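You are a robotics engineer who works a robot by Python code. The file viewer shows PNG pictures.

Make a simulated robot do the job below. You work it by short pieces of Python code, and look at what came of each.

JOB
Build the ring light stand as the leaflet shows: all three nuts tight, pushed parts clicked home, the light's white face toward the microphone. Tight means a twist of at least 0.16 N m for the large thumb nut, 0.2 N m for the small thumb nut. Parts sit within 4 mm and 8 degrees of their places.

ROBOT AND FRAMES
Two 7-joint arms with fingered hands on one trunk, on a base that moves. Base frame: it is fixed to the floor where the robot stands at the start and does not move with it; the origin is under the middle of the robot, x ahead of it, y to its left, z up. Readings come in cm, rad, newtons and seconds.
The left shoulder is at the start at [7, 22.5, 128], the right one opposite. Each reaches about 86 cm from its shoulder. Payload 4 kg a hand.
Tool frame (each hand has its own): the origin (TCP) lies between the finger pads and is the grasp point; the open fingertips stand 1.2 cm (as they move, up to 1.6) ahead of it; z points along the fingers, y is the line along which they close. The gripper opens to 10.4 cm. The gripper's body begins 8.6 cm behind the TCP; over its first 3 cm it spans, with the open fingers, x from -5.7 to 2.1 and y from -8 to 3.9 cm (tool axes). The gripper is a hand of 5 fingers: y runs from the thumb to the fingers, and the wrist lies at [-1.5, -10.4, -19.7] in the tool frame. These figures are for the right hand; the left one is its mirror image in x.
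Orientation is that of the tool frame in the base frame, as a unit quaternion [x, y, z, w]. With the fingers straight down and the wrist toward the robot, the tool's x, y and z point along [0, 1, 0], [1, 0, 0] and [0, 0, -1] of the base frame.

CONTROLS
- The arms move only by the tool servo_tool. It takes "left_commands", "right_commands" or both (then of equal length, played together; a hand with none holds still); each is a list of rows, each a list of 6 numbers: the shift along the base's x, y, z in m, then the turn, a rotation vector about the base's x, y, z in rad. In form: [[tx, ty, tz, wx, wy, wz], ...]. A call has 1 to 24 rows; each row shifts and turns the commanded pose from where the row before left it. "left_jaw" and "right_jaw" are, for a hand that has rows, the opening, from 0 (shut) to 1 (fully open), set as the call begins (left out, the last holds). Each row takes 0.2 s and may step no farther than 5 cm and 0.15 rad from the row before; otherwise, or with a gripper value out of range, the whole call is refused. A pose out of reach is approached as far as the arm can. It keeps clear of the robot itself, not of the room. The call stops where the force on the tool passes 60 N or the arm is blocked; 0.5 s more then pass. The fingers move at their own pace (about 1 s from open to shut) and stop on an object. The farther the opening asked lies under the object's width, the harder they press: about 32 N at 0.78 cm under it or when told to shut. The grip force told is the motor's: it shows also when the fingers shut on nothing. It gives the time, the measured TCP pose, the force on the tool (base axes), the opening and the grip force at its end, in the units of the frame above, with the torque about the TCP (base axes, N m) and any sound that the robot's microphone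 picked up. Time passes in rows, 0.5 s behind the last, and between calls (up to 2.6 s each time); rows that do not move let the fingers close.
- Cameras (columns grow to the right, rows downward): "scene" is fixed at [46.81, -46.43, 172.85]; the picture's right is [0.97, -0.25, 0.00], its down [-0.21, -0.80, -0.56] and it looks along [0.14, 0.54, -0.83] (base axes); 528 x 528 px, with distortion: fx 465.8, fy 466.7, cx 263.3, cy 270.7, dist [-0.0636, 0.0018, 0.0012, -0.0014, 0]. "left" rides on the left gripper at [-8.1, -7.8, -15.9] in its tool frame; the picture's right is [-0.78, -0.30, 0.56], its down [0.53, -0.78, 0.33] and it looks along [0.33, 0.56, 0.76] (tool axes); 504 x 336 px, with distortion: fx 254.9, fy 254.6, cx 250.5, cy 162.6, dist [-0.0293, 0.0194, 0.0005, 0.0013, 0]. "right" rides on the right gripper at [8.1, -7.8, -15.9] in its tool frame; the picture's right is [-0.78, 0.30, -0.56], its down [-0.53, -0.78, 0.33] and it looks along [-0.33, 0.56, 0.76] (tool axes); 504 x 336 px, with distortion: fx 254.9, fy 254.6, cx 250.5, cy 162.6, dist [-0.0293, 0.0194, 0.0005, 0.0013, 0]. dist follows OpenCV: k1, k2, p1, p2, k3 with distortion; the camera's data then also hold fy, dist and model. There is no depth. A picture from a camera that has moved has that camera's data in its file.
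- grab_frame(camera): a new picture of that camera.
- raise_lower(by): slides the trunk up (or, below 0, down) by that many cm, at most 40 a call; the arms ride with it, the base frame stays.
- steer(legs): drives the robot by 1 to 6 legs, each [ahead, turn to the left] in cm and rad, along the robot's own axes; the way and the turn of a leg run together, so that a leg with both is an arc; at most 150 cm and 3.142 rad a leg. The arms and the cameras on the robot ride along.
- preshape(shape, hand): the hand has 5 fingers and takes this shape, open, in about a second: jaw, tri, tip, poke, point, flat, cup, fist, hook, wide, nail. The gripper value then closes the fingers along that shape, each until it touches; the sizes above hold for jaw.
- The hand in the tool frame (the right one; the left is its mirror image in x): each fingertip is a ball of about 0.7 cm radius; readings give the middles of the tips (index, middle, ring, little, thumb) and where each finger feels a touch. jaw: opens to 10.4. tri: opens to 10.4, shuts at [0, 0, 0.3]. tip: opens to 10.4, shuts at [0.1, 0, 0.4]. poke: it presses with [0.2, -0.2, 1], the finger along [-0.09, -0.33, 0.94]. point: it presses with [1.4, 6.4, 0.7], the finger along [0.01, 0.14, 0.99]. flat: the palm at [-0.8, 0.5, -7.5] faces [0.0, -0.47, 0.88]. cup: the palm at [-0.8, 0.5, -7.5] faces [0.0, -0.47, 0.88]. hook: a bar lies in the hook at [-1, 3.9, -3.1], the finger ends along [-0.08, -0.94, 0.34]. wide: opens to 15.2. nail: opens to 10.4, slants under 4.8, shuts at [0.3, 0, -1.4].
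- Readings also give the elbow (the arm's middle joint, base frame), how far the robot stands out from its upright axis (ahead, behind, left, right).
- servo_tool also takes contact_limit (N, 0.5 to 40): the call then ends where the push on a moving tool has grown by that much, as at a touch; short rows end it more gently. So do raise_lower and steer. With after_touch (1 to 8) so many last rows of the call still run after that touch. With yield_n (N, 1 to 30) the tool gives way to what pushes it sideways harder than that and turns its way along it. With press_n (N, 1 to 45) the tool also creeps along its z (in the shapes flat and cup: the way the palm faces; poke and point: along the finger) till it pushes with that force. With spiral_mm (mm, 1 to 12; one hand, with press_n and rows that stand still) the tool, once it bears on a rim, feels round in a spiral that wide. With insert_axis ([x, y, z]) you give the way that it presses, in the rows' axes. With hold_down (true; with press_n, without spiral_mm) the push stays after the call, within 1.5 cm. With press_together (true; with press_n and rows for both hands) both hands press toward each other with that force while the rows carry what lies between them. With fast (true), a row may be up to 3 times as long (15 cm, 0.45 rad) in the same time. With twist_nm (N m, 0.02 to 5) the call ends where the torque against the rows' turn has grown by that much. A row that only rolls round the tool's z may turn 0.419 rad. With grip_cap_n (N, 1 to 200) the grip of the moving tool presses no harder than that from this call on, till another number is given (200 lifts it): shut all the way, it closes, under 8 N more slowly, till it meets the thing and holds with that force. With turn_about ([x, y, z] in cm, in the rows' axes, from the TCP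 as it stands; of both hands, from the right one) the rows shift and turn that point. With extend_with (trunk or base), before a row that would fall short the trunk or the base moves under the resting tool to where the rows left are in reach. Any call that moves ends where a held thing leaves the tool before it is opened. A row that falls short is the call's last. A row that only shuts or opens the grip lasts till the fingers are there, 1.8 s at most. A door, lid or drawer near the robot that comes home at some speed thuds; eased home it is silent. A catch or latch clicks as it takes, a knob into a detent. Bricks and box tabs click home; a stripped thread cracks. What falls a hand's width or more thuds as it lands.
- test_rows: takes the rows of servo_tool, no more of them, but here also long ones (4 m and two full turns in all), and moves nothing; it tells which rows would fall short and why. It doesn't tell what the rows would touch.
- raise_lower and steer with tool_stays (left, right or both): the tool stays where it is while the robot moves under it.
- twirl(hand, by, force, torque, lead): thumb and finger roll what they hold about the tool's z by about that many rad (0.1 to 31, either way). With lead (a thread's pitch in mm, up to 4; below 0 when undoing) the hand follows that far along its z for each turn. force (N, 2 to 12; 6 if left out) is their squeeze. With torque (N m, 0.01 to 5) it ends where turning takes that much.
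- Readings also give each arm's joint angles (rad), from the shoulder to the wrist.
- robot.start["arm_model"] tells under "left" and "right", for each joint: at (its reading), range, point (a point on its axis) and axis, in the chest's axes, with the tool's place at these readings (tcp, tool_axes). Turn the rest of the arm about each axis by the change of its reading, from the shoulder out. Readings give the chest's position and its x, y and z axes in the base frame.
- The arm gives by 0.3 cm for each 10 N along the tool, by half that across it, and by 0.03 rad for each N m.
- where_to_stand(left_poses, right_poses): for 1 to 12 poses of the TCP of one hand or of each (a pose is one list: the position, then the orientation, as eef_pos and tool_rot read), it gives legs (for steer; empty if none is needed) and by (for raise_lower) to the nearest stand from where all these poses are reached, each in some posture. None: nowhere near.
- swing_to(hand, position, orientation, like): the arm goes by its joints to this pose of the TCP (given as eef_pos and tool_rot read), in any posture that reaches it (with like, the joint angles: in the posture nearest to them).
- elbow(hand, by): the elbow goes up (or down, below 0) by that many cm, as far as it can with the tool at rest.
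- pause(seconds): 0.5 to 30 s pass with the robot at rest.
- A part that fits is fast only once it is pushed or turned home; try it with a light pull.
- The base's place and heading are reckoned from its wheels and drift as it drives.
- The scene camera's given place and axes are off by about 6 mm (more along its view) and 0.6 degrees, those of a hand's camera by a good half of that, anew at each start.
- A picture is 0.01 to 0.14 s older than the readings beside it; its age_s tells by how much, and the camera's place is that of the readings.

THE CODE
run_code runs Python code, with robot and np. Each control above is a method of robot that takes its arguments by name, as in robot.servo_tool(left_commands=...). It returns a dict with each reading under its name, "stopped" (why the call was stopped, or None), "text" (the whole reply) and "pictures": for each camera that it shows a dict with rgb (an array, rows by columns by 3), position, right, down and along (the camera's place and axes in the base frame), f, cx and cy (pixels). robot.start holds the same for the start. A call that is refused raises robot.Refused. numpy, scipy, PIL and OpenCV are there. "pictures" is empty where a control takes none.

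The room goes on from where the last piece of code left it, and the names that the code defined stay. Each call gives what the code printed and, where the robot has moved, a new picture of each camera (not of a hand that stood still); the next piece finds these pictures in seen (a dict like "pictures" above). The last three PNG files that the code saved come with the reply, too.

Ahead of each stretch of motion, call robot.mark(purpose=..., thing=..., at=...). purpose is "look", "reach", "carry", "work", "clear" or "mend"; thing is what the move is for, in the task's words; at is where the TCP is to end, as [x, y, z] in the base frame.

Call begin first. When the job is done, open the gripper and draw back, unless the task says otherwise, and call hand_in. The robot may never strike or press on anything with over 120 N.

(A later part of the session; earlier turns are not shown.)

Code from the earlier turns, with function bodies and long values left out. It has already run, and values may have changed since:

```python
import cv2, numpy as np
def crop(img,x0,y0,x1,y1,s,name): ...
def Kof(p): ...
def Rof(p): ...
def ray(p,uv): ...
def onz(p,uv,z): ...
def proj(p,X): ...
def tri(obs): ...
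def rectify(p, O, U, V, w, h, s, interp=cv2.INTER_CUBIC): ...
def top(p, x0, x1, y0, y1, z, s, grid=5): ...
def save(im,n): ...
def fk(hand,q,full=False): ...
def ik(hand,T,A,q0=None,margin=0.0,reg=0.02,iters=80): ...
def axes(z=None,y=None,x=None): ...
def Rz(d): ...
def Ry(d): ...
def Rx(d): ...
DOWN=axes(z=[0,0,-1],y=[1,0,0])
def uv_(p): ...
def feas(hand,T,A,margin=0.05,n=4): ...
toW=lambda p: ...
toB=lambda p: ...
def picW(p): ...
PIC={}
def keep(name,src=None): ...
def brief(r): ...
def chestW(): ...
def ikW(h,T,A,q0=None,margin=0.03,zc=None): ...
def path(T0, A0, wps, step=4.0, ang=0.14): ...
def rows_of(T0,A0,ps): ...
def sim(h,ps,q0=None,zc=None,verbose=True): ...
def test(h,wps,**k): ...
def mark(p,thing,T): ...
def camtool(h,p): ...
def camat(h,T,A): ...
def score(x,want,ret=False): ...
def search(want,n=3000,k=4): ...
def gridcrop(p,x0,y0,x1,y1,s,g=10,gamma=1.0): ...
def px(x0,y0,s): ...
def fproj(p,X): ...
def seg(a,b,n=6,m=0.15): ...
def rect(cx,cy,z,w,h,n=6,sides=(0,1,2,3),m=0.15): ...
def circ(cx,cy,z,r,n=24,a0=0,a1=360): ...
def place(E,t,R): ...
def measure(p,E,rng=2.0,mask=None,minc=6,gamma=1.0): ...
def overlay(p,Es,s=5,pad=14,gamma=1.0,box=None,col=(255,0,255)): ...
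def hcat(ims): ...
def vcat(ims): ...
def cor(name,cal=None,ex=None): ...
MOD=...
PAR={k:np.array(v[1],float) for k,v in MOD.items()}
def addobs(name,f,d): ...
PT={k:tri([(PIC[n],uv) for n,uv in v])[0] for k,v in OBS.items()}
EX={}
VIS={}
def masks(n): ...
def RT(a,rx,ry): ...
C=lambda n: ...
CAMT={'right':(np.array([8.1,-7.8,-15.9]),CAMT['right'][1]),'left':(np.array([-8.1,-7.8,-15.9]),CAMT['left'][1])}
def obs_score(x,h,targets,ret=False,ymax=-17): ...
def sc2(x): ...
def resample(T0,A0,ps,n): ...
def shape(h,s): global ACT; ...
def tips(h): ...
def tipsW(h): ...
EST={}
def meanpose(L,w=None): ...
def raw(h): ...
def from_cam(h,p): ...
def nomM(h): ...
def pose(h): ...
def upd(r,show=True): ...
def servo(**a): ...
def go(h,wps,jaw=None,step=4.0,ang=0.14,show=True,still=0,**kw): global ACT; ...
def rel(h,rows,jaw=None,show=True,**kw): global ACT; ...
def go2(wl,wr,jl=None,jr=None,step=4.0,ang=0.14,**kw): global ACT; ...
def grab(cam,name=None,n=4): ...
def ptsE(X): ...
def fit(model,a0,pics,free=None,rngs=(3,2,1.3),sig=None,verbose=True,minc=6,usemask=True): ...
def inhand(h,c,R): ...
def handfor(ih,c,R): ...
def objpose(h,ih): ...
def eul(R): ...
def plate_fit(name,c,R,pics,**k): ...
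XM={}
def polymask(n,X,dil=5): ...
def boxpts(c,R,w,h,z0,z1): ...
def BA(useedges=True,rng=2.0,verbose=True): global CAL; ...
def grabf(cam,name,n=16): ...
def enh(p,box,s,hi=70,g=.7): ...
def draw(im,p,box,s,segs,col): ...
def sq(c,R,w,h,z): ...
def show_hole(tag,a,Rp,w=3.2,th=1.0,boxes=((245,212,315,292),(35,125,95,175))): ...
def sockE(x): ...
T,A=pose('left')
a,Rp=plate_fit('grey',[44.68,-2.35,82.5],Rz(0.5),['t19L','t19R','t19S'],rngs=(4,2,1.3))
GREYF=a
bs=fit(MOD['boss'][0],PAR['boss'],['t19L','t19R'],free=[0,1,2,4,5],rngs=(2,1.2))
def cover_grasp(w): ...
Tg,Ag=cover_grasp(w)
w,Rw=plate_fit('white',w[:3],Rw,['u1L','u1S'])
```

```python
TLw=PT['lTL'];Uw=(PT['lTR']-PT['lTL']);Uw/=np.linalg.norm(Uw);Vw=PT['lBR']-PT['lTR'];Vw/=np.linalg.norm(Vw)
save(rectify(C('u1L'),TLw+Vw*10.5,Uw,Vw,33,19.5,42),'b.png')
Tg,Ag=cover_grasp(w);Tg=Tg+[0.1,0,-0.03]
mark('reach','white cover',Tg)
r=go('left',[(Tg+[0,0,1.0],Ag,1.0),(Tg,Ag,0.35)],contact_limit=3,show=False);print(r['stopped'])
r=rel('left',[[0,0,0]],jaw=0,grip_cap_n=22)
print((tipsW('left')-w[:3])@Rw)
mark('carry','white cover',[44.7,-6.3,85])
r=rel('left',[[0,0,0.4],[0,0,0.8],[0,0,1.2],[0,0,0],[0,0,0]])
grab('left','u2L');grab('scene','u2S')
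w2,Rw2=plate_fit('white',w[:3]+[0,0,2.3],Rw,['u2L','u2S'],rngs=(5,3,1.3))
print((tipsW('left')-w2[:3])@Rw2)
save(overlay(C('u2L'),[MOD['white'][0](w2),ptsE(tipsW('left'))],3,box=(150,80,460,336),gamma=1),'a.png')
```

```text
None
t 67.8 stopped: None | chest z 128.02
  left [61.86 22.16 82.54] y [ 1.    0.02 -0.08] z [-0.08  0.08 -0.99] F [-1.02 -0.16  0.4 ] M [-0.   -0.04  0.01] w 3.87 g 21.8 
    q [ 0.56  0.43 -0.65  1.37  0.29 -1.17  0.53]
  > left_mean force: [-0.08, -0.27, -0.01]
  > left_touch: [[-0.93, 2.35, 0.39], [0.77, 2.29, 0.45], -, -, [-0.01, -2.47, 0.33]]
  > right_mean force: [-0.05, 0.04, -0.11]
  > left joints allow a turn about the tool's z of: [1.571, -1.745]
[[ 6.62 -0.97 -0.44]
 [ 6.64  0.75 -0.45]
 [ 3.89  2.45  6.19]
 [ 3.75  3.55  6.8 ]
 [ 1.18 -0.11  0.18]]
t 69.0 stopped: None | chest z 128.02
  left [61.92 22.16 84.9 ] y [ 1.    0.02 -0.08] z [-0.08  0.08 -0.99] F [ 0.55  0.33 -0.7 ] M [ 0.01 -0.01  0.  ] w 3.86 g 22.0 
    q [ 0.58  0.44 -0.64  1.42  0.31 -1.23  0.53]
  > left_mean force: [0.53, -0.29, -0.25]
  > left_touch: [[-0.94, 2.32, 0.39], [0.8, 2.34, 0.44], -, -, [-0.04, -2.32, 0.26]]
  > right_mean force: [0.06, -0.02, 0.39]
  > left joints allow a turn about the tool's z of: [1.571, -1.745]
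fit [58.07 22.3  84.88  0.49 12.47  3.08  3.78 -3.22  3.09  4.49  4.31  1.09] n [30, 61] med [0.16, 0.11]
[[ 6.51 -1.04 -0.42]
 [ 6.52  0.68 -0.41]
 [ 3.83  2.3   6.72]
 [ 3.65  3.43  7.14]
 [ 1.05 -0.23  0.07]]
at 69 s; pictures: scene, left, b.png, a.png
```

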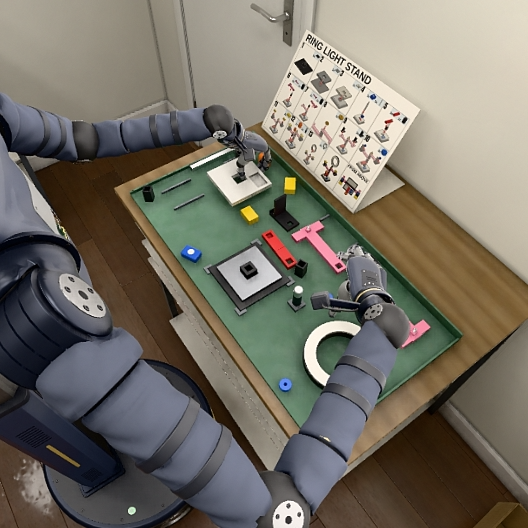

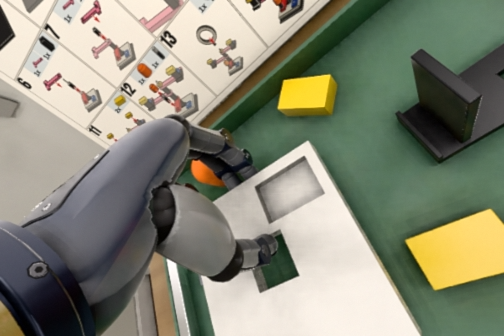

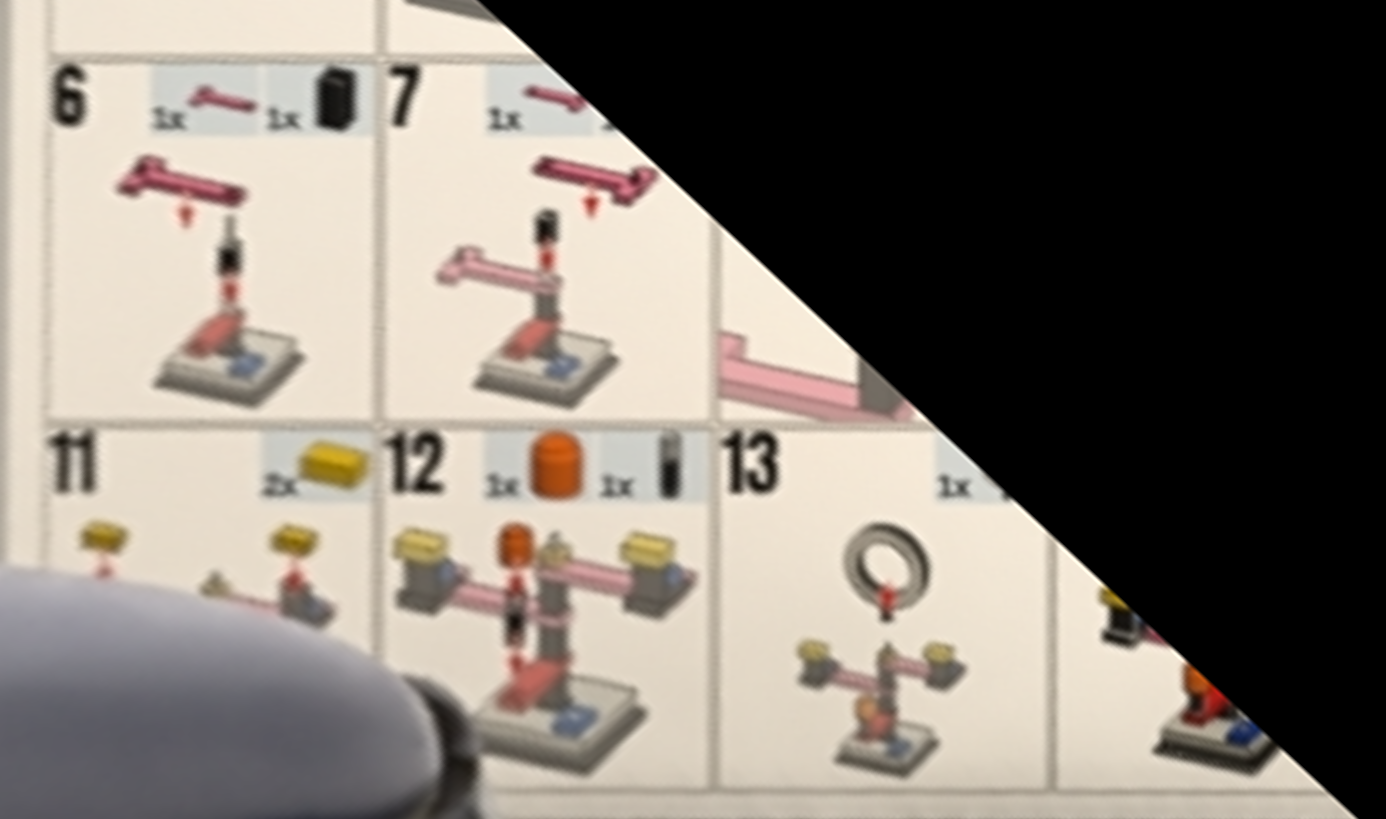

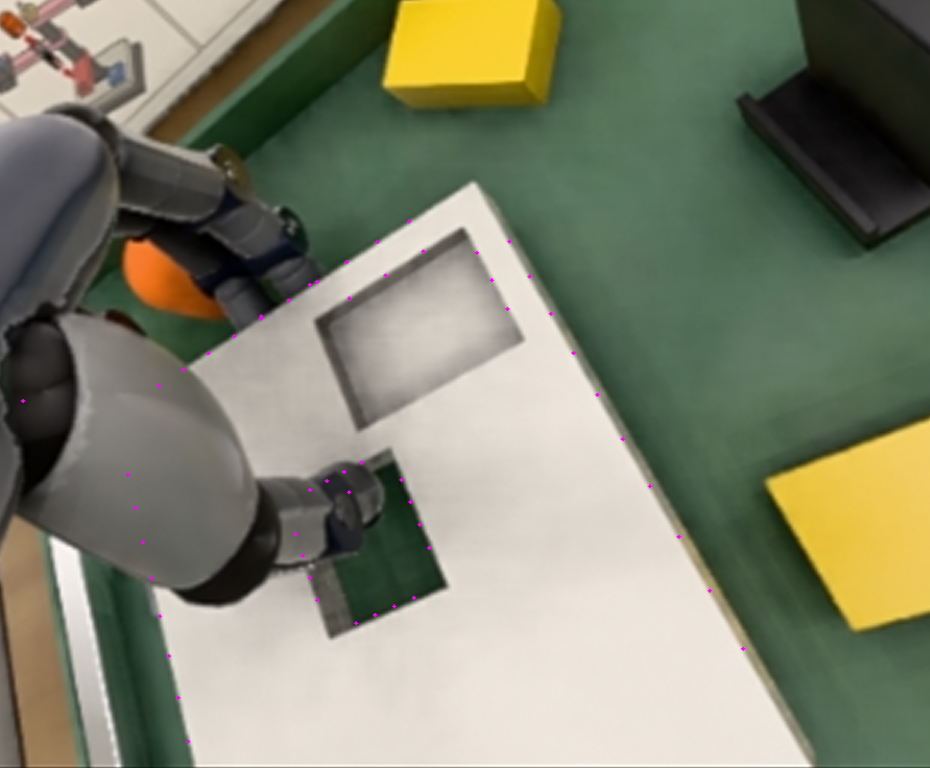

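```python
IH=inhand('left',w2[:3],Rw2)
Rt=RT(0.5-90,-4,-4)
w1=handfor(IH,[53,20,87],Rz(-20));w2_=handfor(IH,[46.5,9,87.3],Rz(-70));w3=handfor(IH,[44.45,-1.0,87],Rt);w4=handfor(IH,[44.45,-2.13,85.9],Rt)
mark('carry','white cover',w4[0])
r=go('left',[w1+(2.5,),w2_+(3,),w3+(3,),w4+(1,)])
grab('left','u3L');grab('right','u3R');grab('scene','u3S');EX['u3R']=EX['t11R']
c,R=objpose('left',IH)
a,Rp=plate_fit('white',c,R,['u3L','u3R','u3S'],rngs=(4,2,1.3))
print((tipsW('left')-a[:3])@Rp)
Eb=MOD['boss'][0](PAR['boss'])
save(hcat([overlay(C('u3L'),[MOD['white'][0](a),Eb],3,box=(170,120,440,336),gamma=.7),overlay(C('u3R'),[MOD['white'][0](a),Eb],4,box=(0,70,150,230),gamma=.7)]),'a.png')
```

```text
t 72.6 stopped: None | chest z 128.03
  left [44.31 -5.98 86.31] y [ 0.02 -1.    0.01] z [ 0.08 -0.01 -1.  ] F [ 0.15 -0.16 -0.5 ] M [-0.06 -0.05  0.  ] w 3.84 g 22.0 
    q [ 0.62  0.29 -1.02  1.65  0.97 -1.14 -0.6 ]
  > left_touch: [[-0.91, 2.39, 0.38], [0.86, 2.31, 0.44], -, -, [-0.1, -2.32, 0.3]]
  > left joints allow a turn about the tool's z of: [2.793, -1.745]
fit [ 44.37  -2.05  85.98 -89.32  12.47   3.08   3.78  -3.22   3.09   4.49  -4.94  -4.18] n [32, 35, 49] med [0.19, 0.72, 0.36]
[[ 6.59 -0.99 -0.56]
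 [ 6.61  0.73 -0.56]
 [ 4.03  2.39  6.6 ]
 [ 3.87  3.52  7.02]
 [ 1.19 -0.26 -0.1 ]]
at 73 s; pictures: scene, left, a.png
```

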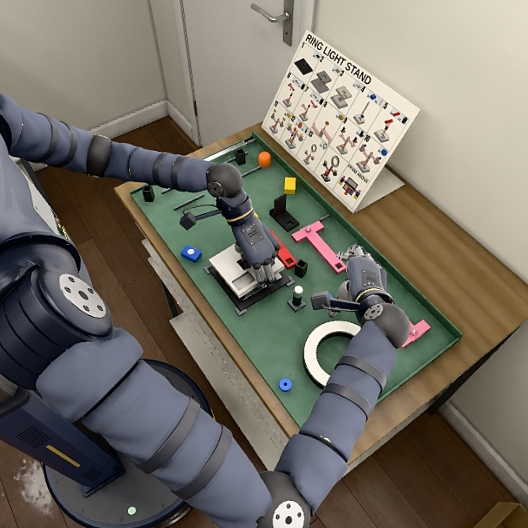

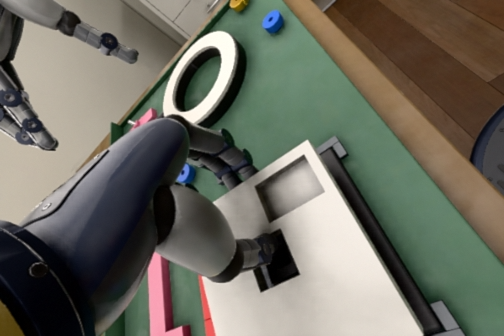

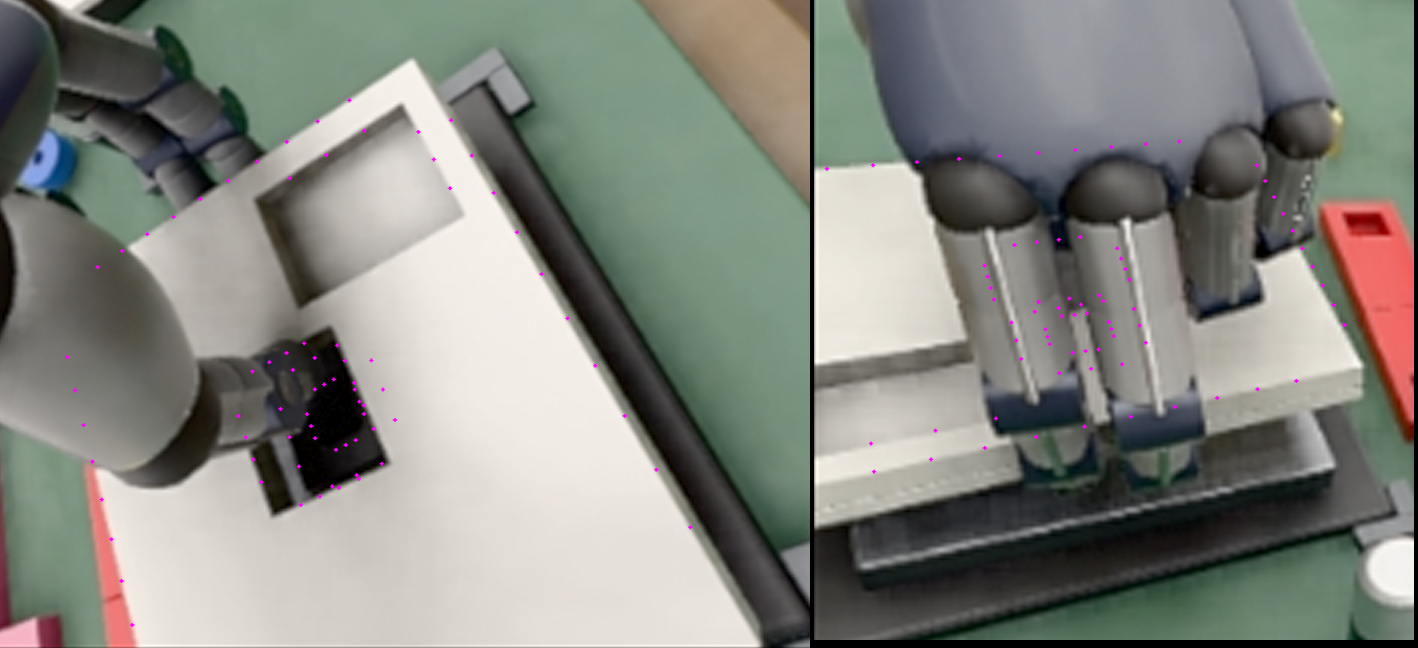

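```python
IH=inhand('left',a[:3],Rp)
r=rel('left',[[0,0,-0.3],[0,0,-0.2]]+[[0,0,-0.1]]*8,contact_limit=2.0)
c,R=objpose('left',IH);print(c)
r=rel('left',[[0.075,-0.08,0]]*4+[[0,0,0]]*2)
grab('left','u4L');grab('right','u4R');EX['u4R']=EX['t11R'];grab('scene','u4S')
c,R=objpose('left',IH)
a,Rp=plate_fit('white',c,R,['u4L','u4R','u4S'],rngs=(3,2,1.3))
def show1(n,box,s,lines,hi=70,g=.7):
    im=enh(PIC[n],box,s,hi=hi,g=g);im2=im.copy();p=C(n)
    for L,col in lines:draw(im2,p,box,s,L,col)
    return hcat([im,im2])
b_=PAR['boss'];BL=sq(b_[:3],Rz(b_[3]),3,3,0)+sq(b_[:3],Rz(b_[3]),1.53,1.53,0)
save(show1('u4L',(240,215,315,300),8,[(sq(a[:3],Rp,3.15,3.15,0),(255,0,0)),(sq(a[:3],Rp,3.15,3.15,-1.2),(0,255,0)),(BL,(255,255,0))]),'a.png')
```

```text
t 74.6 stopped: stopped in row 7 (left hand): the force on the tool changed by as much as was asked; the commanded pose now lies on the row's line, as far along as the tool got | chest z 128.02
  left [44.46 -5.99 85.63] y [ 0.02 -1.    0.01] z [ 0.08 -0.01 -1.  ] F [-0.84  0.62  0.8 ] M [ 0.03 -0.    0.01] w 3.83 g 21.5 
    q [ 0.62  0.29 -1.03  1.63  0.96 -1.12 -0.61]
  > left_touch: [[-0.94, 2.28, 0.4], [0.87, 2.36, 0.36], -, -, [-0.02, -2.27, 0.17]]
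  > left joints allow a turn about the tool's z of: [2.793, -1.571]
  > stopped in row 7 (left hand): the force on the tool changed by as much as was asked; the commanded pose now lies on the row's line, as far along as the tool got
[44.52 -2.06 85.3 ]
t 75.9 stopped: None | chest z 128.02
  left [44.74 -6.31 85.63] y [ 0.02 -1.    0.01] z [ 0.08 -0.01 -1.  ] F [ 0.44  0.05 -0.3 ] M [-0.09  0.    0.01] w 3.83 g 22.0 
    q [ 0.62  0.28 -1.03  1.62  0.97 -1.12 -0.62]
  > left_mean force: [0.08, 0.25, -0.29]
  > left_touch: [[-0.9, 2.33, 0.35], [0.83, 2.35, 0.39], -, -, [0.03, -2.28, 0.16]]
  > right_mean force: [0.03, -0.2, 0.27]
  > left joints allow a turn about the tool's z of: [2.793, -1.571]
fit [ 44.8   -2.4   85.27 -89.41  12.47   3.08   3.78  -3.22   3.09   4.49  -4.82  -4.44] n [32, 31, 50] med [0.17, 0.49, 0.71]
at 76 s; pictures: scene, left, a.png
```

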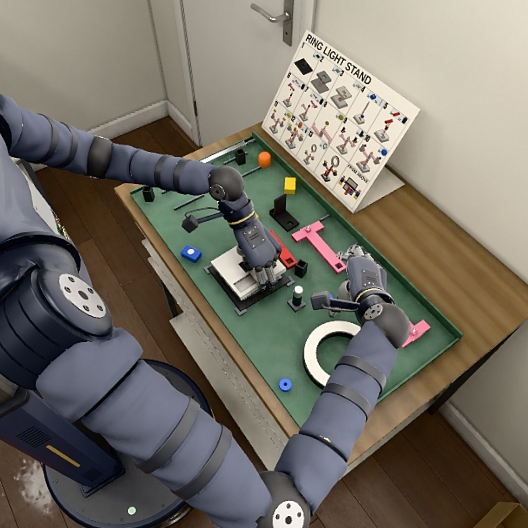

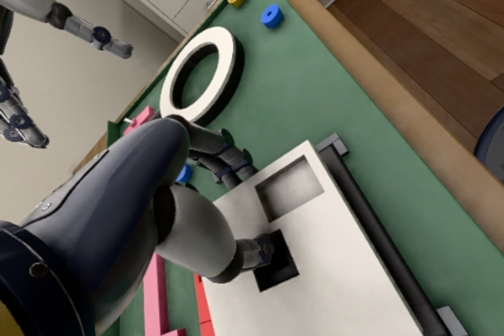

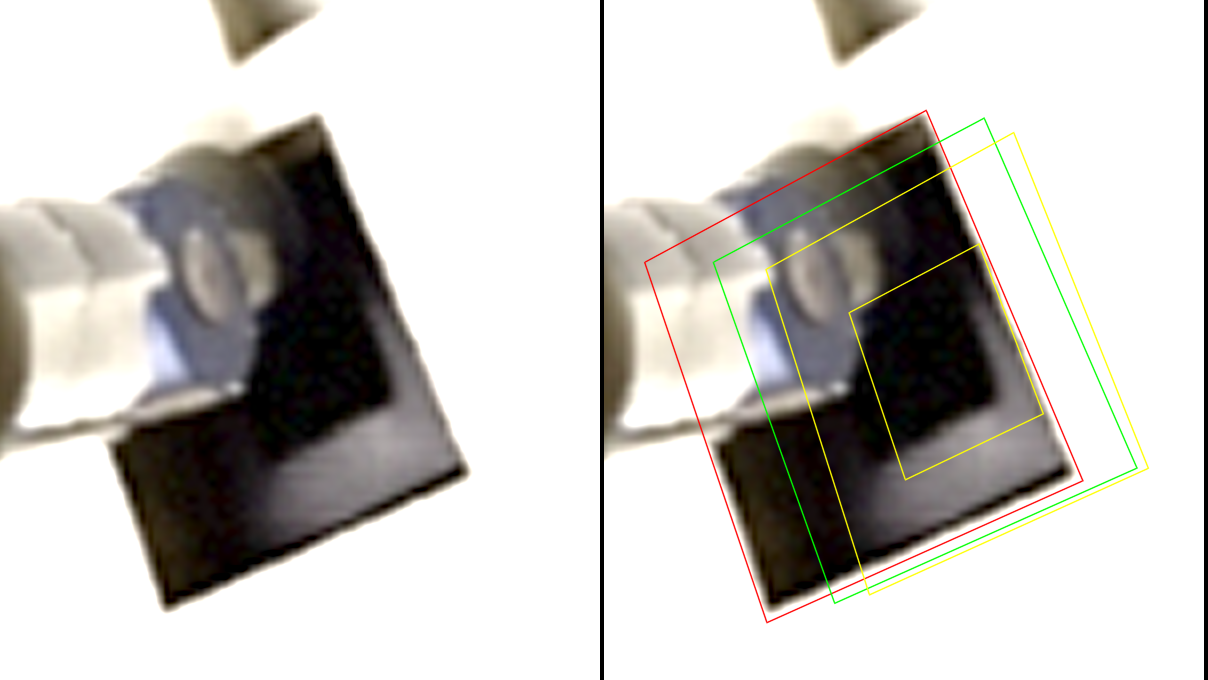

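```python
def sockE2(x): return place(np.vstack([seg((-0.76,0.6,0),(-0.76,-0.1,0),6,0),seg((-0.55,0.76,0),(0.55,0.76,0),6,0)]),[x[0],x[1],83.93],0.5)
n='u4L';p=dict(C(n));p['rgb']=np.clip(PIC[n]['rgb'].astype(float)*4,0,255)
s=fit(sockE2,[45.0,-2.45],[p],rngs=(3,1.5),minc=3)
print(onz(C(n),px(240,215,8)(395,403),83.93),onz(C(n),px(240,215,8)(272,462),83.93))
f=px(240,215,8)
for z in(85.0,85.3):print(np.array([onz(C(n),f(*q),z) for q in[(320,115),(468,473),(165,610)]]))
save(overlay(C('u4L'),[MOD[k][0](PAR[k]) for k in('ring','base','pinkA','red')]+[MOD['white'][0](a),ptsE(PT['nutB']),ptsE(PT['nutL']),ptsE(PT['nutA'])],3.5,box=(130,0,480,336),gamma=.8),'a.png')
print(EST['left'][0],raw('left')[0],PIC['u4L']['tool'][0],from_cam('left',picW(seen['left']))[0])
```

```text
fit [44.98 -2.6 ] n [12] med [0.17]
[44.27 -1.87 83.93] [45.66 -1.86 83.93]
[[43.43 -4.07 85.  ]
 [43.28 -0.94 85.  ]
 [46.48 -0.93 85.  ]]
[[43.27 -3.96 85.3 ]
 [43.13 -0.9  85.3 ]
 [46.26 -0.88 85.3 ]]
[44.74 -6.31 85.63] [44.7  -6.3  85.62] [44.72 -6.3  85.64] [44.65 -6.25 85.69]
at 76 s; pictures: a.png
```

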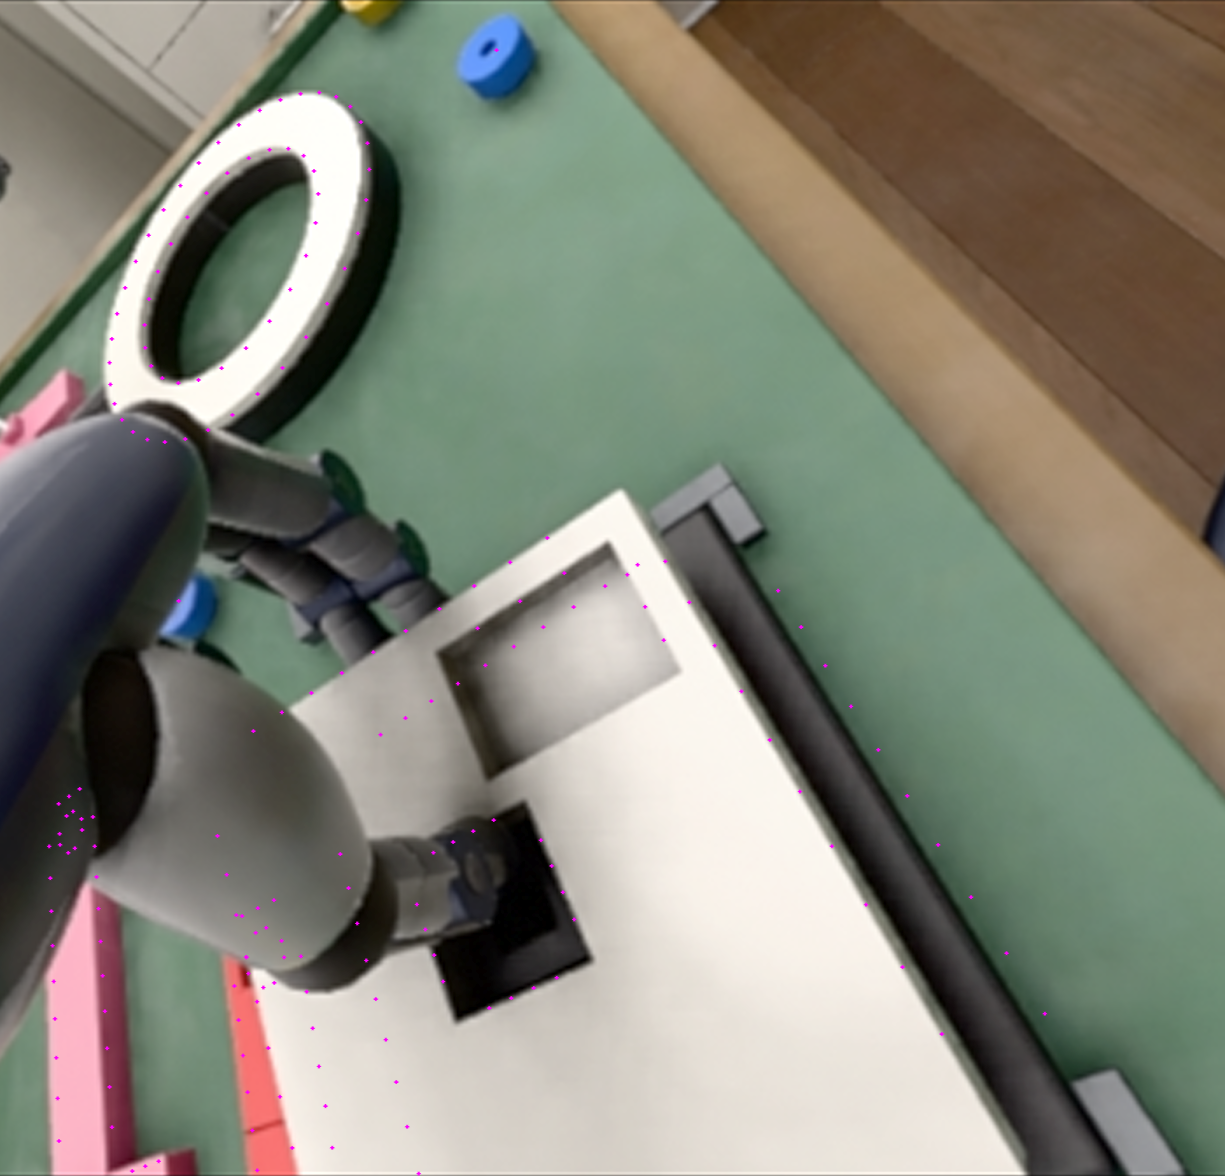

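```python
def diffim(n1,n2,box,s):
    a1=gridcrop(PIC[n1],*box,s,gamma=.6).mean(2);a2=gridcrop(PIC[n2],*box,s,gamma=.6).mean(2)
    return np.stack([a1,a2,a2],-1).astype(np.uint8)
save(vcat([diffim('t19R','u4R',(0,170,170,260),7),hcat([diffim('t19S','u4S',(195,250,310,325),5),diffim('s0S','t19S',(195,250,310,325),5)])]),'a.png')
save(overlay(C('u3L'),[MOD[k][0](PAR[k]) for k in('ring','base','pinkA','red')]+[ptsE(PT['nutB']),ptsE(PT['nutL']),ptsE(PT['nutA'])],3,box=(130,0,480,336),gamma=.8),'b.png')
```

```text
at 76 s; pictures: a.png, b.png
```

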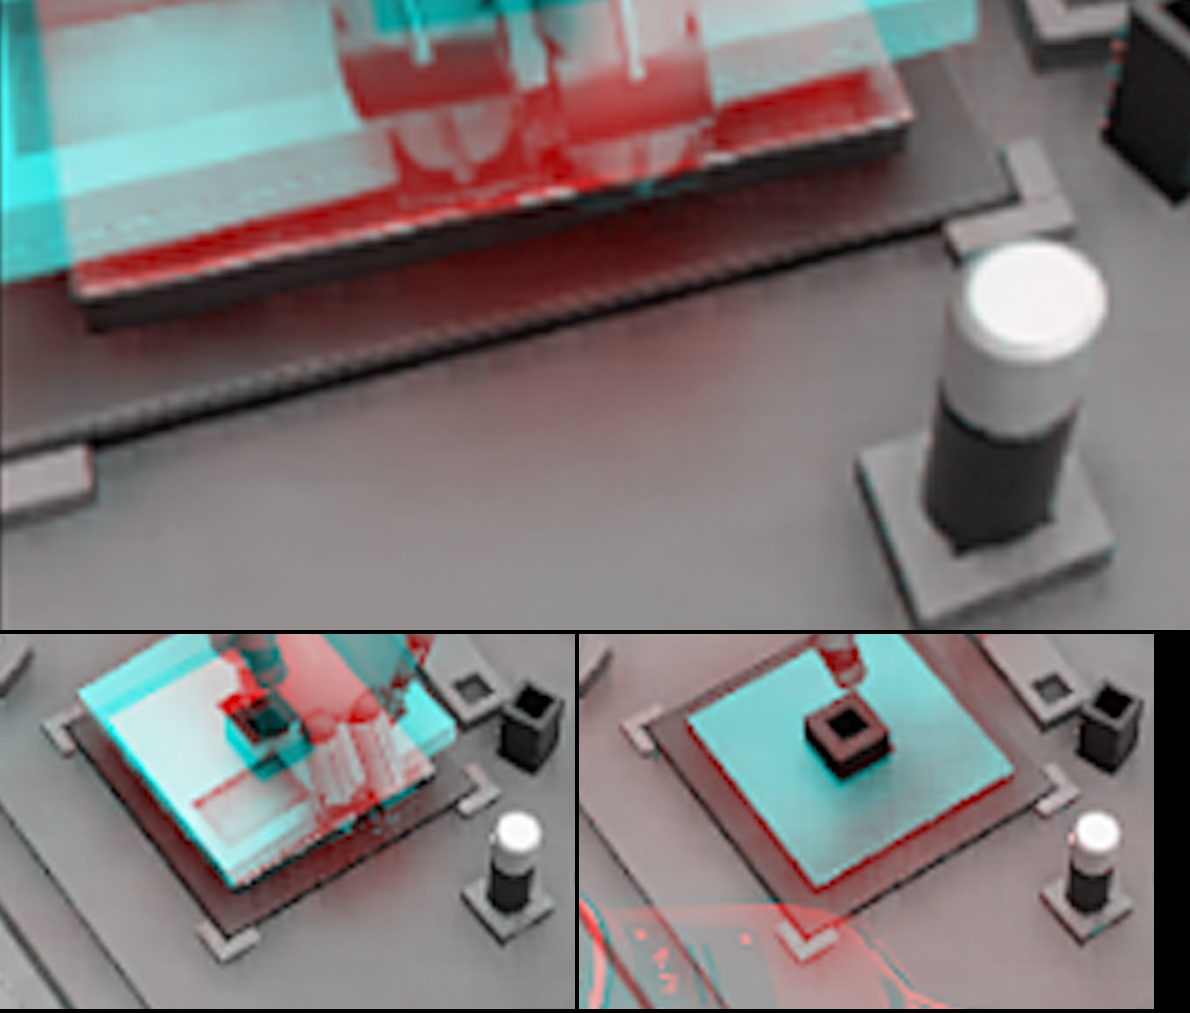

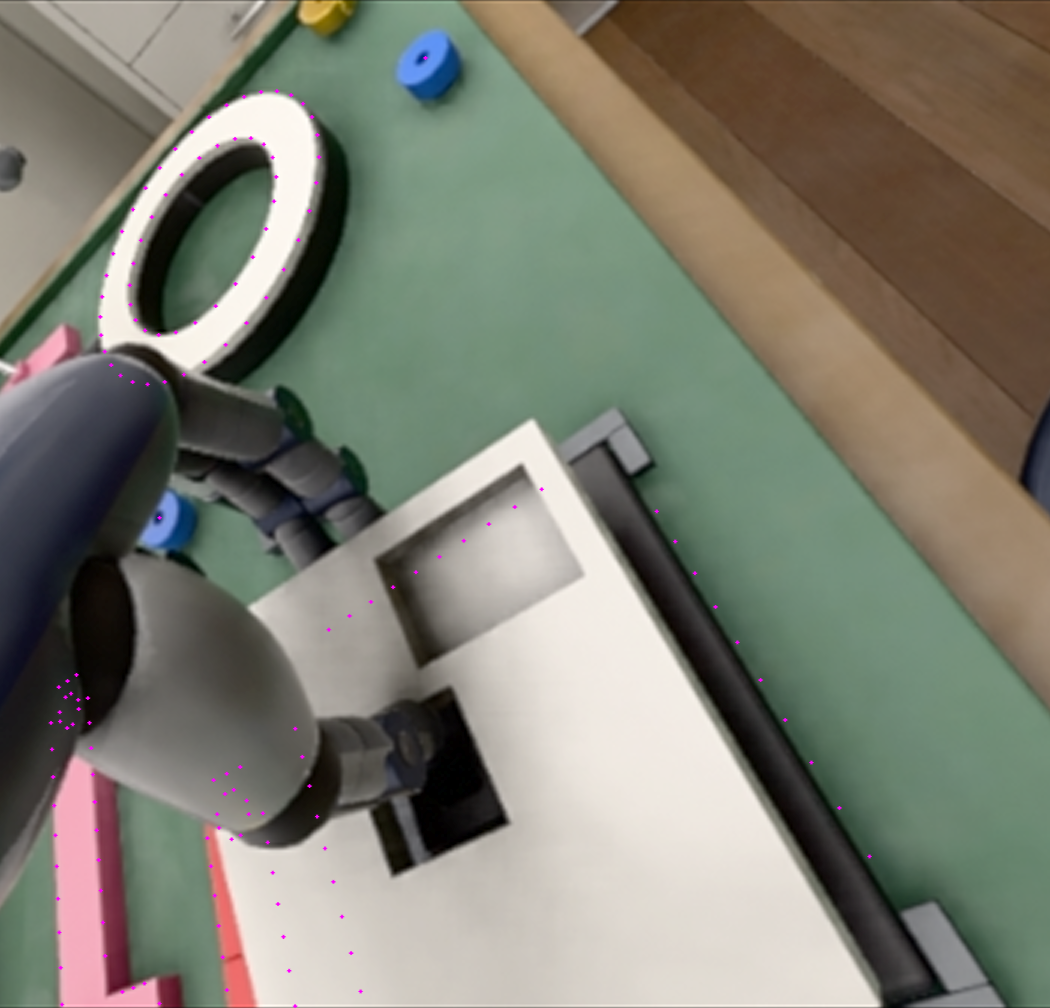

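```python
IH=inhand('left',a[:3],Rp)
w0=handfor(IH,a[:3]+[0.06,-0.05,0],Rp);w1=handfor(IH,a[:3]+[0.11,-0.11,-0.3],RT(-89.5,-2.2,-2));w2=handfor(IH,a[:3]+[0.13,-0.13,-0.9],RT(-89.5,-1.2,-1))
r=go('left',[w0+(0.1,),w1+(0.1,),w2+(0.1,)],ang=0.015,contact_limit=3.0)
grab('left','u5L');grab('right','u5R');EX['u5R']=EX['t11R'];grab('scene','u5S')
c,R=objpose('left',IH);print(c)
a,Rp=plate_fit('white',c,R,['u5L','u5R','u5S'],rngs=(3,2,1.3))
save(show1('u5L',(240,215,315,300),8,[(sq(a[:3],Rp,3.15,3.15,0),(255,0,0)),(sq(a[:3],Rp,3.15,3.15,-1.3),(0,255,0)),(BL,(255,255,0))]),'a.png')
```

```text
t 78.2 stopped: stopped in row 9 (left hand): the force on the tool changed by as much as was asked; the commanded pose now lies on the row's line, as far along as the tool got | chest z 128.02
  left [44.91 -6.28 85.13] y [ 0.02 -1.   -0.04] z [ 0.03  0.04 -1.  ] F [ 0.36 -0.77  0.1 ] M [ 0.01 -0.01  0.03] w 3.83 g 22.4 
    q [ 0.65  0.25 -1.04  1.56  0.98 -1.17 -0.6 ]
  > left_touch: [[-0.88, 2.33, 0.43], [0.82, 2.32, 0.33], -, -, [0.05, -2.42, 0.29]]
  > left joints allow a turn about the tool's z of: [1.92, -1.745]
  > stopped in row 9 (left hand): the force on the tool changed by as much as was asked; the commanded pose now lies on the row's line, as far along as the tool got
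[44.96 -2.37 84.96]
fit [ 44.96  -2.39  84.96 -89.59  12.47   3.08   3.78  -3.22   3.09   4.49  -1.66  -1.68] n [32, 28, 50] med [0.29, 0.36, 0.88]
at 78 s; pictures: scene, left, a.png
```

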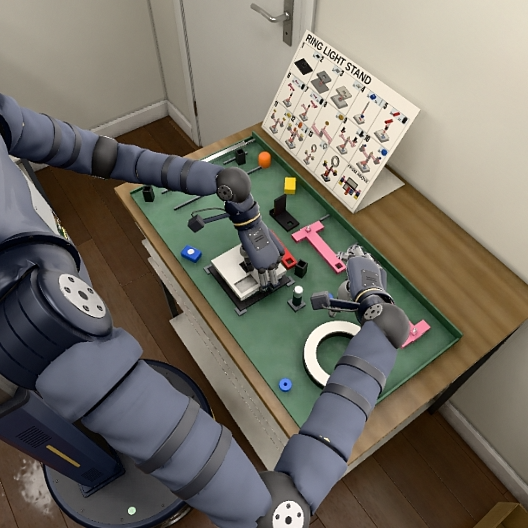

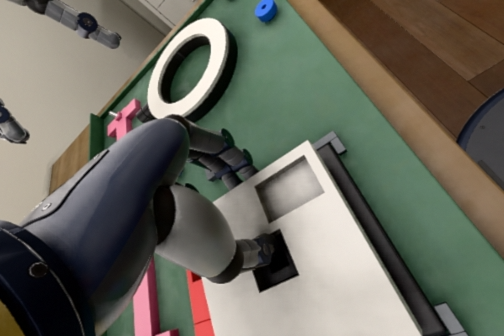

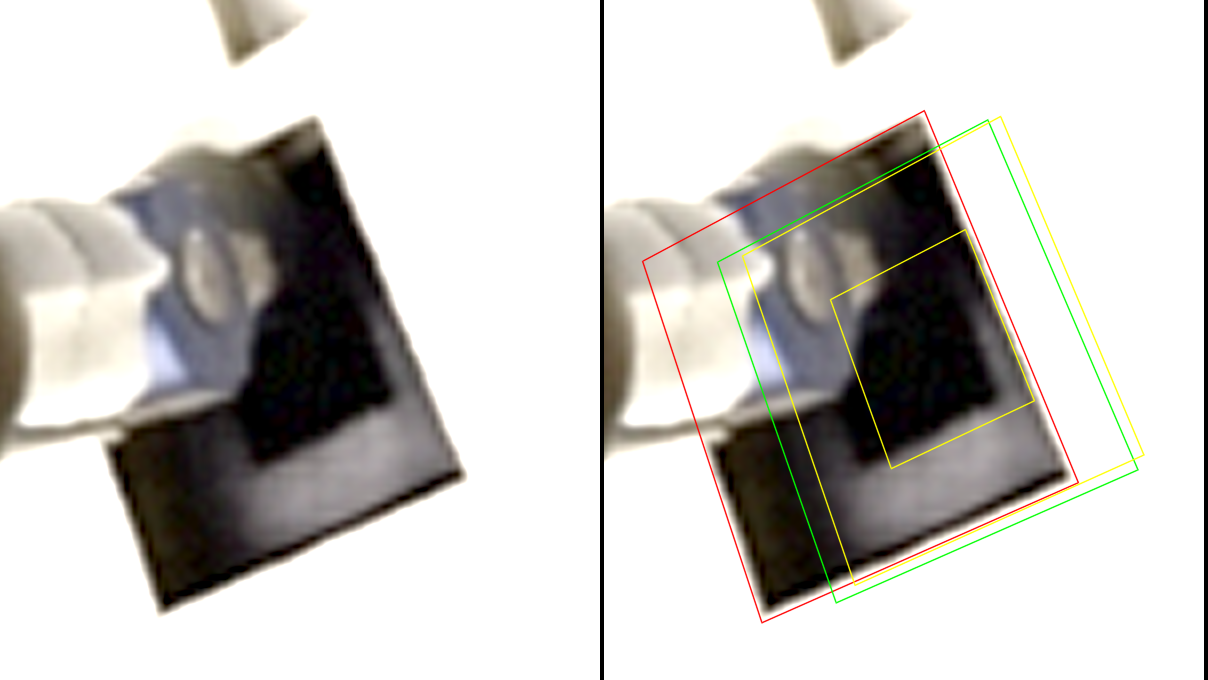

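```python
T,A=pose('left')
mark('clear','white cover',T+[0,0,3])
r=rel('left',[[0,0,0.0],[0,0,0.1],[0,0,0.4],[0,0,1.2],[0,0,1.5]],jaw=5.6/10.4)
grab('left','u6L');grab('right','u6R');EX['u6R']=EX['t11R'];grab('scene','u6S')
a,Rp=plate_fit('white',[44.8,-2.4,83.7],Rz(-89.5),['u6L','u6R','u6S'],rngs=(4,2,1.3))
save(hcat([overlay(C('u6R'),[MOD['white'][0](a)],4,box=(0,80,170,240),gamma=.8),overlay(C('u6L'),[MOD['white'][0](a)],3,box=(200,130,430,336),gamma=.8)]),'a.png')
```

```text
t 80.5 stopped: None | chest z 128.02
  left [44.85 -6.24 88.3 ] y [ 0.02 -1.   -0.04] z [ 0.03  0.04 -1.  ] F [ 0.09 -0.03  0.3 ] M [-0.02  0.02  0.01] w 5.51 g 0.0 
    q [ 0.69  0.26 -1.02  1.62  1.   -1.24 -0.55]
  > left joints allow a turn about the tool's z of: [2.618, -1.745]
note: hand has settled elsewhere [-0.3   0.11 -0.21]
fit [ 44.7   -2.45  83.8  -89.61  12.47   3.08   3.78  -3.22   3.09   4.49  -0.13   0.18] n [39, 38, 55] med [0.24, 0.25, 0.23]
at 80 s; pictures: scene, left, a.png
```

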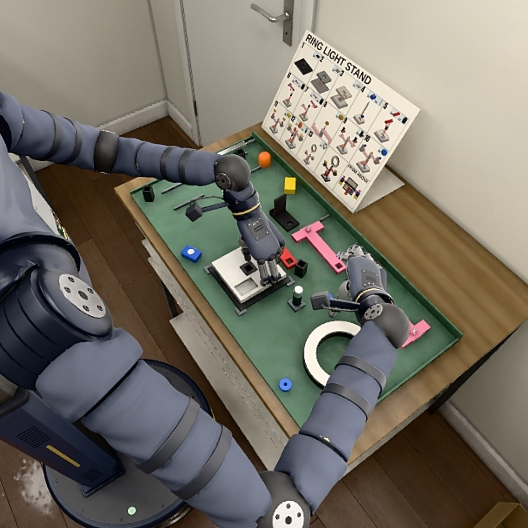

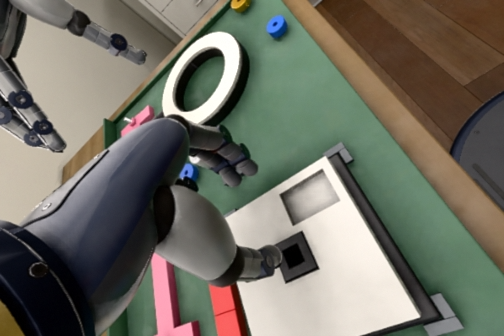

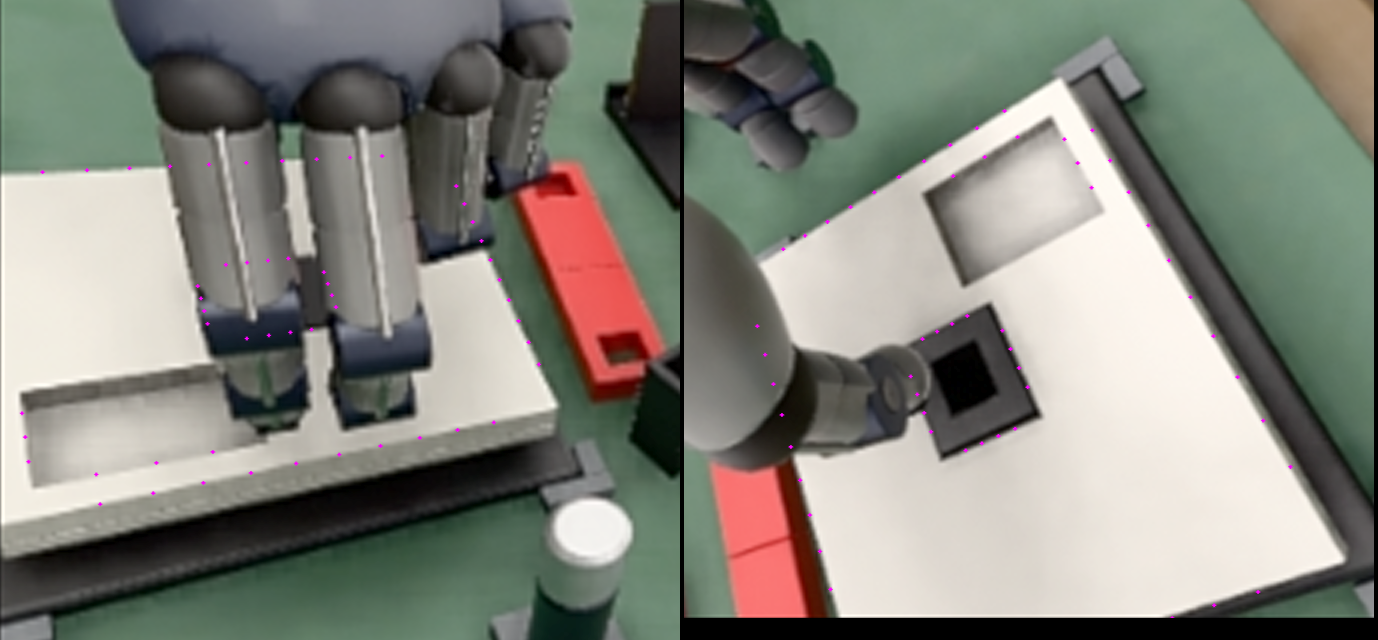

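```python
EST['left']=meanpose([raw('left'),(np.array([44.87,-6.26,88.31]),raw('left')[1]),EST['left']],[1,2,.5])
def grab(cam,name=None,n=4):
    ims=[]
    for i in range(n):
        p=robot.grab_frame(camera=cam)['pictures'][cam];ims.append(p['rgb'].astype(np.float32))
    p=picW(p);p['f32']=np.mean(ims,0);p['rgb']=np.clip(p['f32']+.5,0,255).astype(np.uint8)
    if cam!='scene':
        fc=from_cam(cam,p)
        if np.linalg.norm(fc[0]-EST[cam][0])<0.55: T,A=meanpose([fc,EST[cam]],[1,3])
        else: T,A=fc;print('note: hand has settled elsewhere',T-EST[cam][0]);EST[cam]=(T,A)
        c,M=CAMT[cam];p['position']=T+A@c;p['right'],p['down'],p['along']=(A@M).T;p['tool']=(T,A)
    if name: PIC[name]=p
    return p
grab('left','u6L')
def holdE(a):
    o,l,w=a[4:7];E=[]
    for sx in(1,-1):
        for sy in(1,-1):
            S=lambda p,q,n=3:seg((sx*p[0],sy*p[1],0),(sx*q[0],sy*q[1],0),n,.25)
            E+=[S((o,o),(o,o-l)),S((o,o),(o-l,o)),S((o,o-l),(o-w,o-l),1+1),S((o-l,o),(o-l,o-w),2),S((o-w,o-w),(o-w,o-l),2),S((o-w,o-w),(o-l,o-w),2)]
    return place(np.vstack(E),a[:3],a[3])
MOD['hold']=(holdE,[44.68,-2.38,81.2,0.5,7.6,2.05,0.65]);PAR['hold']=np.array(MOD['hold'][1])
PAR['hold']=fit(holdE,PAR['hold'],['s3L','s3R','s1R','s0L','s0R'],rngs=(2,1.3))
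MOD['whiteF']=(MOD['white'][0],a.copy());PAR['whiteF']=a.copy()
MOD['greyF']=(MOD['grey'][0],GREYF.copy());PAR['greyF']=GREYF.copy()
MOD['sock']=(lambda a:place(rect(0,0,0,a[4],a[4],3,m=.3),a[:3],a[3]),[44.68,-2.4,83.93,0.5,1.53]);PAR['sock']=np.array(MOD['sock'][1])
for n in list(VIS):
    VIS[n]=[('hold' if m=='base' else m) for m in VIS[n]]
for n in('t11L','t11R','t11S'):XM[n,'hold']=XM[n,'base']
VIS['t19L']=['greyF','hold','red','pinkA','boss'];VIS['t19R']=['greyF','hold','boss','pinkA'];VIS['u6L']=['whiteF','hold','ring','sock'];VIS['u6R']=['whiteF','pinkA'];VIS['u6S']=['whiteF']
VIS['u3L']=['ring','hold'];VIS['t3L']=['boss','hold','red'];VIS['t1L']=['boss','hold','red'];VIS['u1L']=['white','yel1','yel2']
XM['u6L','hold']=polymask('u6L',boxpts(a[:3],Rp,12.5,12.5,0,-1.4),3)
XM['u3L','hold']=polymask('u3L',boxpts([44.37,-2.05,85.98],RT(-89.3,-4.9,-4.2),12.5,12.5,0,-1.4),5)
addobs('u3L',px(130,0,3),dict(nutB=(422,58)))
import time;t0=time.time();BA(True,2.5,False);BA(True,1.3);print(time.time()-t0)
print({k:v.round(2).tolist() for k,v in EX.items() if k in VIS})
save(hcat([overlay(C(n),[MOD[k][0](PAR[k]) for k in VIS[n]],2.5,box=b_,gamma=.7) for n,b_ in(('u6L',(160,20,470,336)),('t19L',(190,0,470,336)))]),'a.png')
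```

```text
fit [44.7  -2.41 81.18  0.37  7.76  2.07  0.66] n [42, 32, 36, 56, 28] med [0.26, 0.12, 0.05, 0.18, 0.12]
cost 90.42655457211697 3743
{'L': array([ 0.17,  0.02,  0.01, -0.24,  0.16, -0.03]), 'R': array([ 0.06,  0.07,  0.29, -0.08,  0.18, -0.26]), 'S': array([ 0.67,  0.04,  0.86,  0.2 ,  0.34, -0.11]), 'odo': array([ 0.4 , -0.05,  0.31])}
boss [44.72 -2.52 84.03  0.8   2.91  1.52]
grey [42.71 20.77 82.12 12.26 10.94  3.19  4.39 -0.4 ]
grey2 [44.62 -2.37 85.76  1.5  10.99  3.21 -2.26  0.64]
greyF [44.77 -2.53 82.42  0.37 11.01  3.3  -0.07  0.46]
hold [44.7  -2.51 81.25  0.43  7.76  2.08  0.67]
pinkA [ 63.49 -12.68  81.8   -1.89   2.84   1.41   1.43  12.52   8.45   2.43]
pinkB [ 65.7  -23.    81.81 179.45   2.86   1.4    1.42  12.54   8.47   2.41]
red [54.88 -0.51 81.84 -2.96  2.8  11.78  4.49 -4.51  1.5   1.5 ]
ring [ 49.12 -30.78  82.82   7.87   5.33]
sock [45.86 -2.39 84.5   0.42  0.95]
white [57.81 22.15 82.45  0.91 12.46  3.11  3.79 -3.22  3.1   4.49  4.94 -0.05]
whiteF [ 44.73  -2.48  83.85 -89.69  12.43   3.16   3.82  -3.21   3.1    4.48  -0.02  -0.25]
yel1 [ 69.54  14.98  82.41 -38.96   2.85   4.45]
yel2 [54.73 12.33 82.42 -2.16  2.82  4.43]
237.3473629951477
{'s0L': [0.01, 0.05, 0.03, 0.14, -0.01, 0.05], 's0R': [-0.0, -0.05, 0.0, -0.1, 0.01, -0.03], 's1L': [0.04, -0.02, -0.04, -0.13, -0.03, 0.01], 's1R': [-0.01, -0.03, 0.01, -0.04, -0.02, -0.05], 's3L': [0.01, -0.0, 0.02, -0.03, -0.01, 0.04], 's3R': [-0.01, 0.03, 0.02, 0.0, -0.0, 0.08], 't11L': [-0.0, 0.03, -0.03, 0.07, 0.04, 0.02], 't11R': [-0.02, -0.0, -0.02, -0.05, -0.01, 0.03], 't5L': [0.03, -0.04, -0.01, -0.05, 0.01, -0.06], 't9L': [0.01, -0.02, -0.01, -0.04, -0.03, -0.06], 't19R': [-0.04, -0.01, 0.01, -0.01, 0.03, 0.04], 'u6R': [0.0, 0.01, 0.01, 0.02, 0.0, -0.01], 't19L': [0.05, -0.0, -0.01, -0.03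, -0.07, 0.01], 't1L': [-0.01, 0.04, -0.04, 0.12, -0.04, -0.03], 't3L': [-0.0, -0.0, 0.03, -0.08, -0.02, 0.03], 'u1L': [-0.05, 0.02, 0.05, 0.03, 0.04, 0.06], 'u3L': [0.01, -0.01, 0.02, 0.0, -0.01, -0.09], 'u6L': [-0.05, 0.02, -0.03, 0.06, 0.07, 0.05]}
at 80 s; pictures: a.png
```

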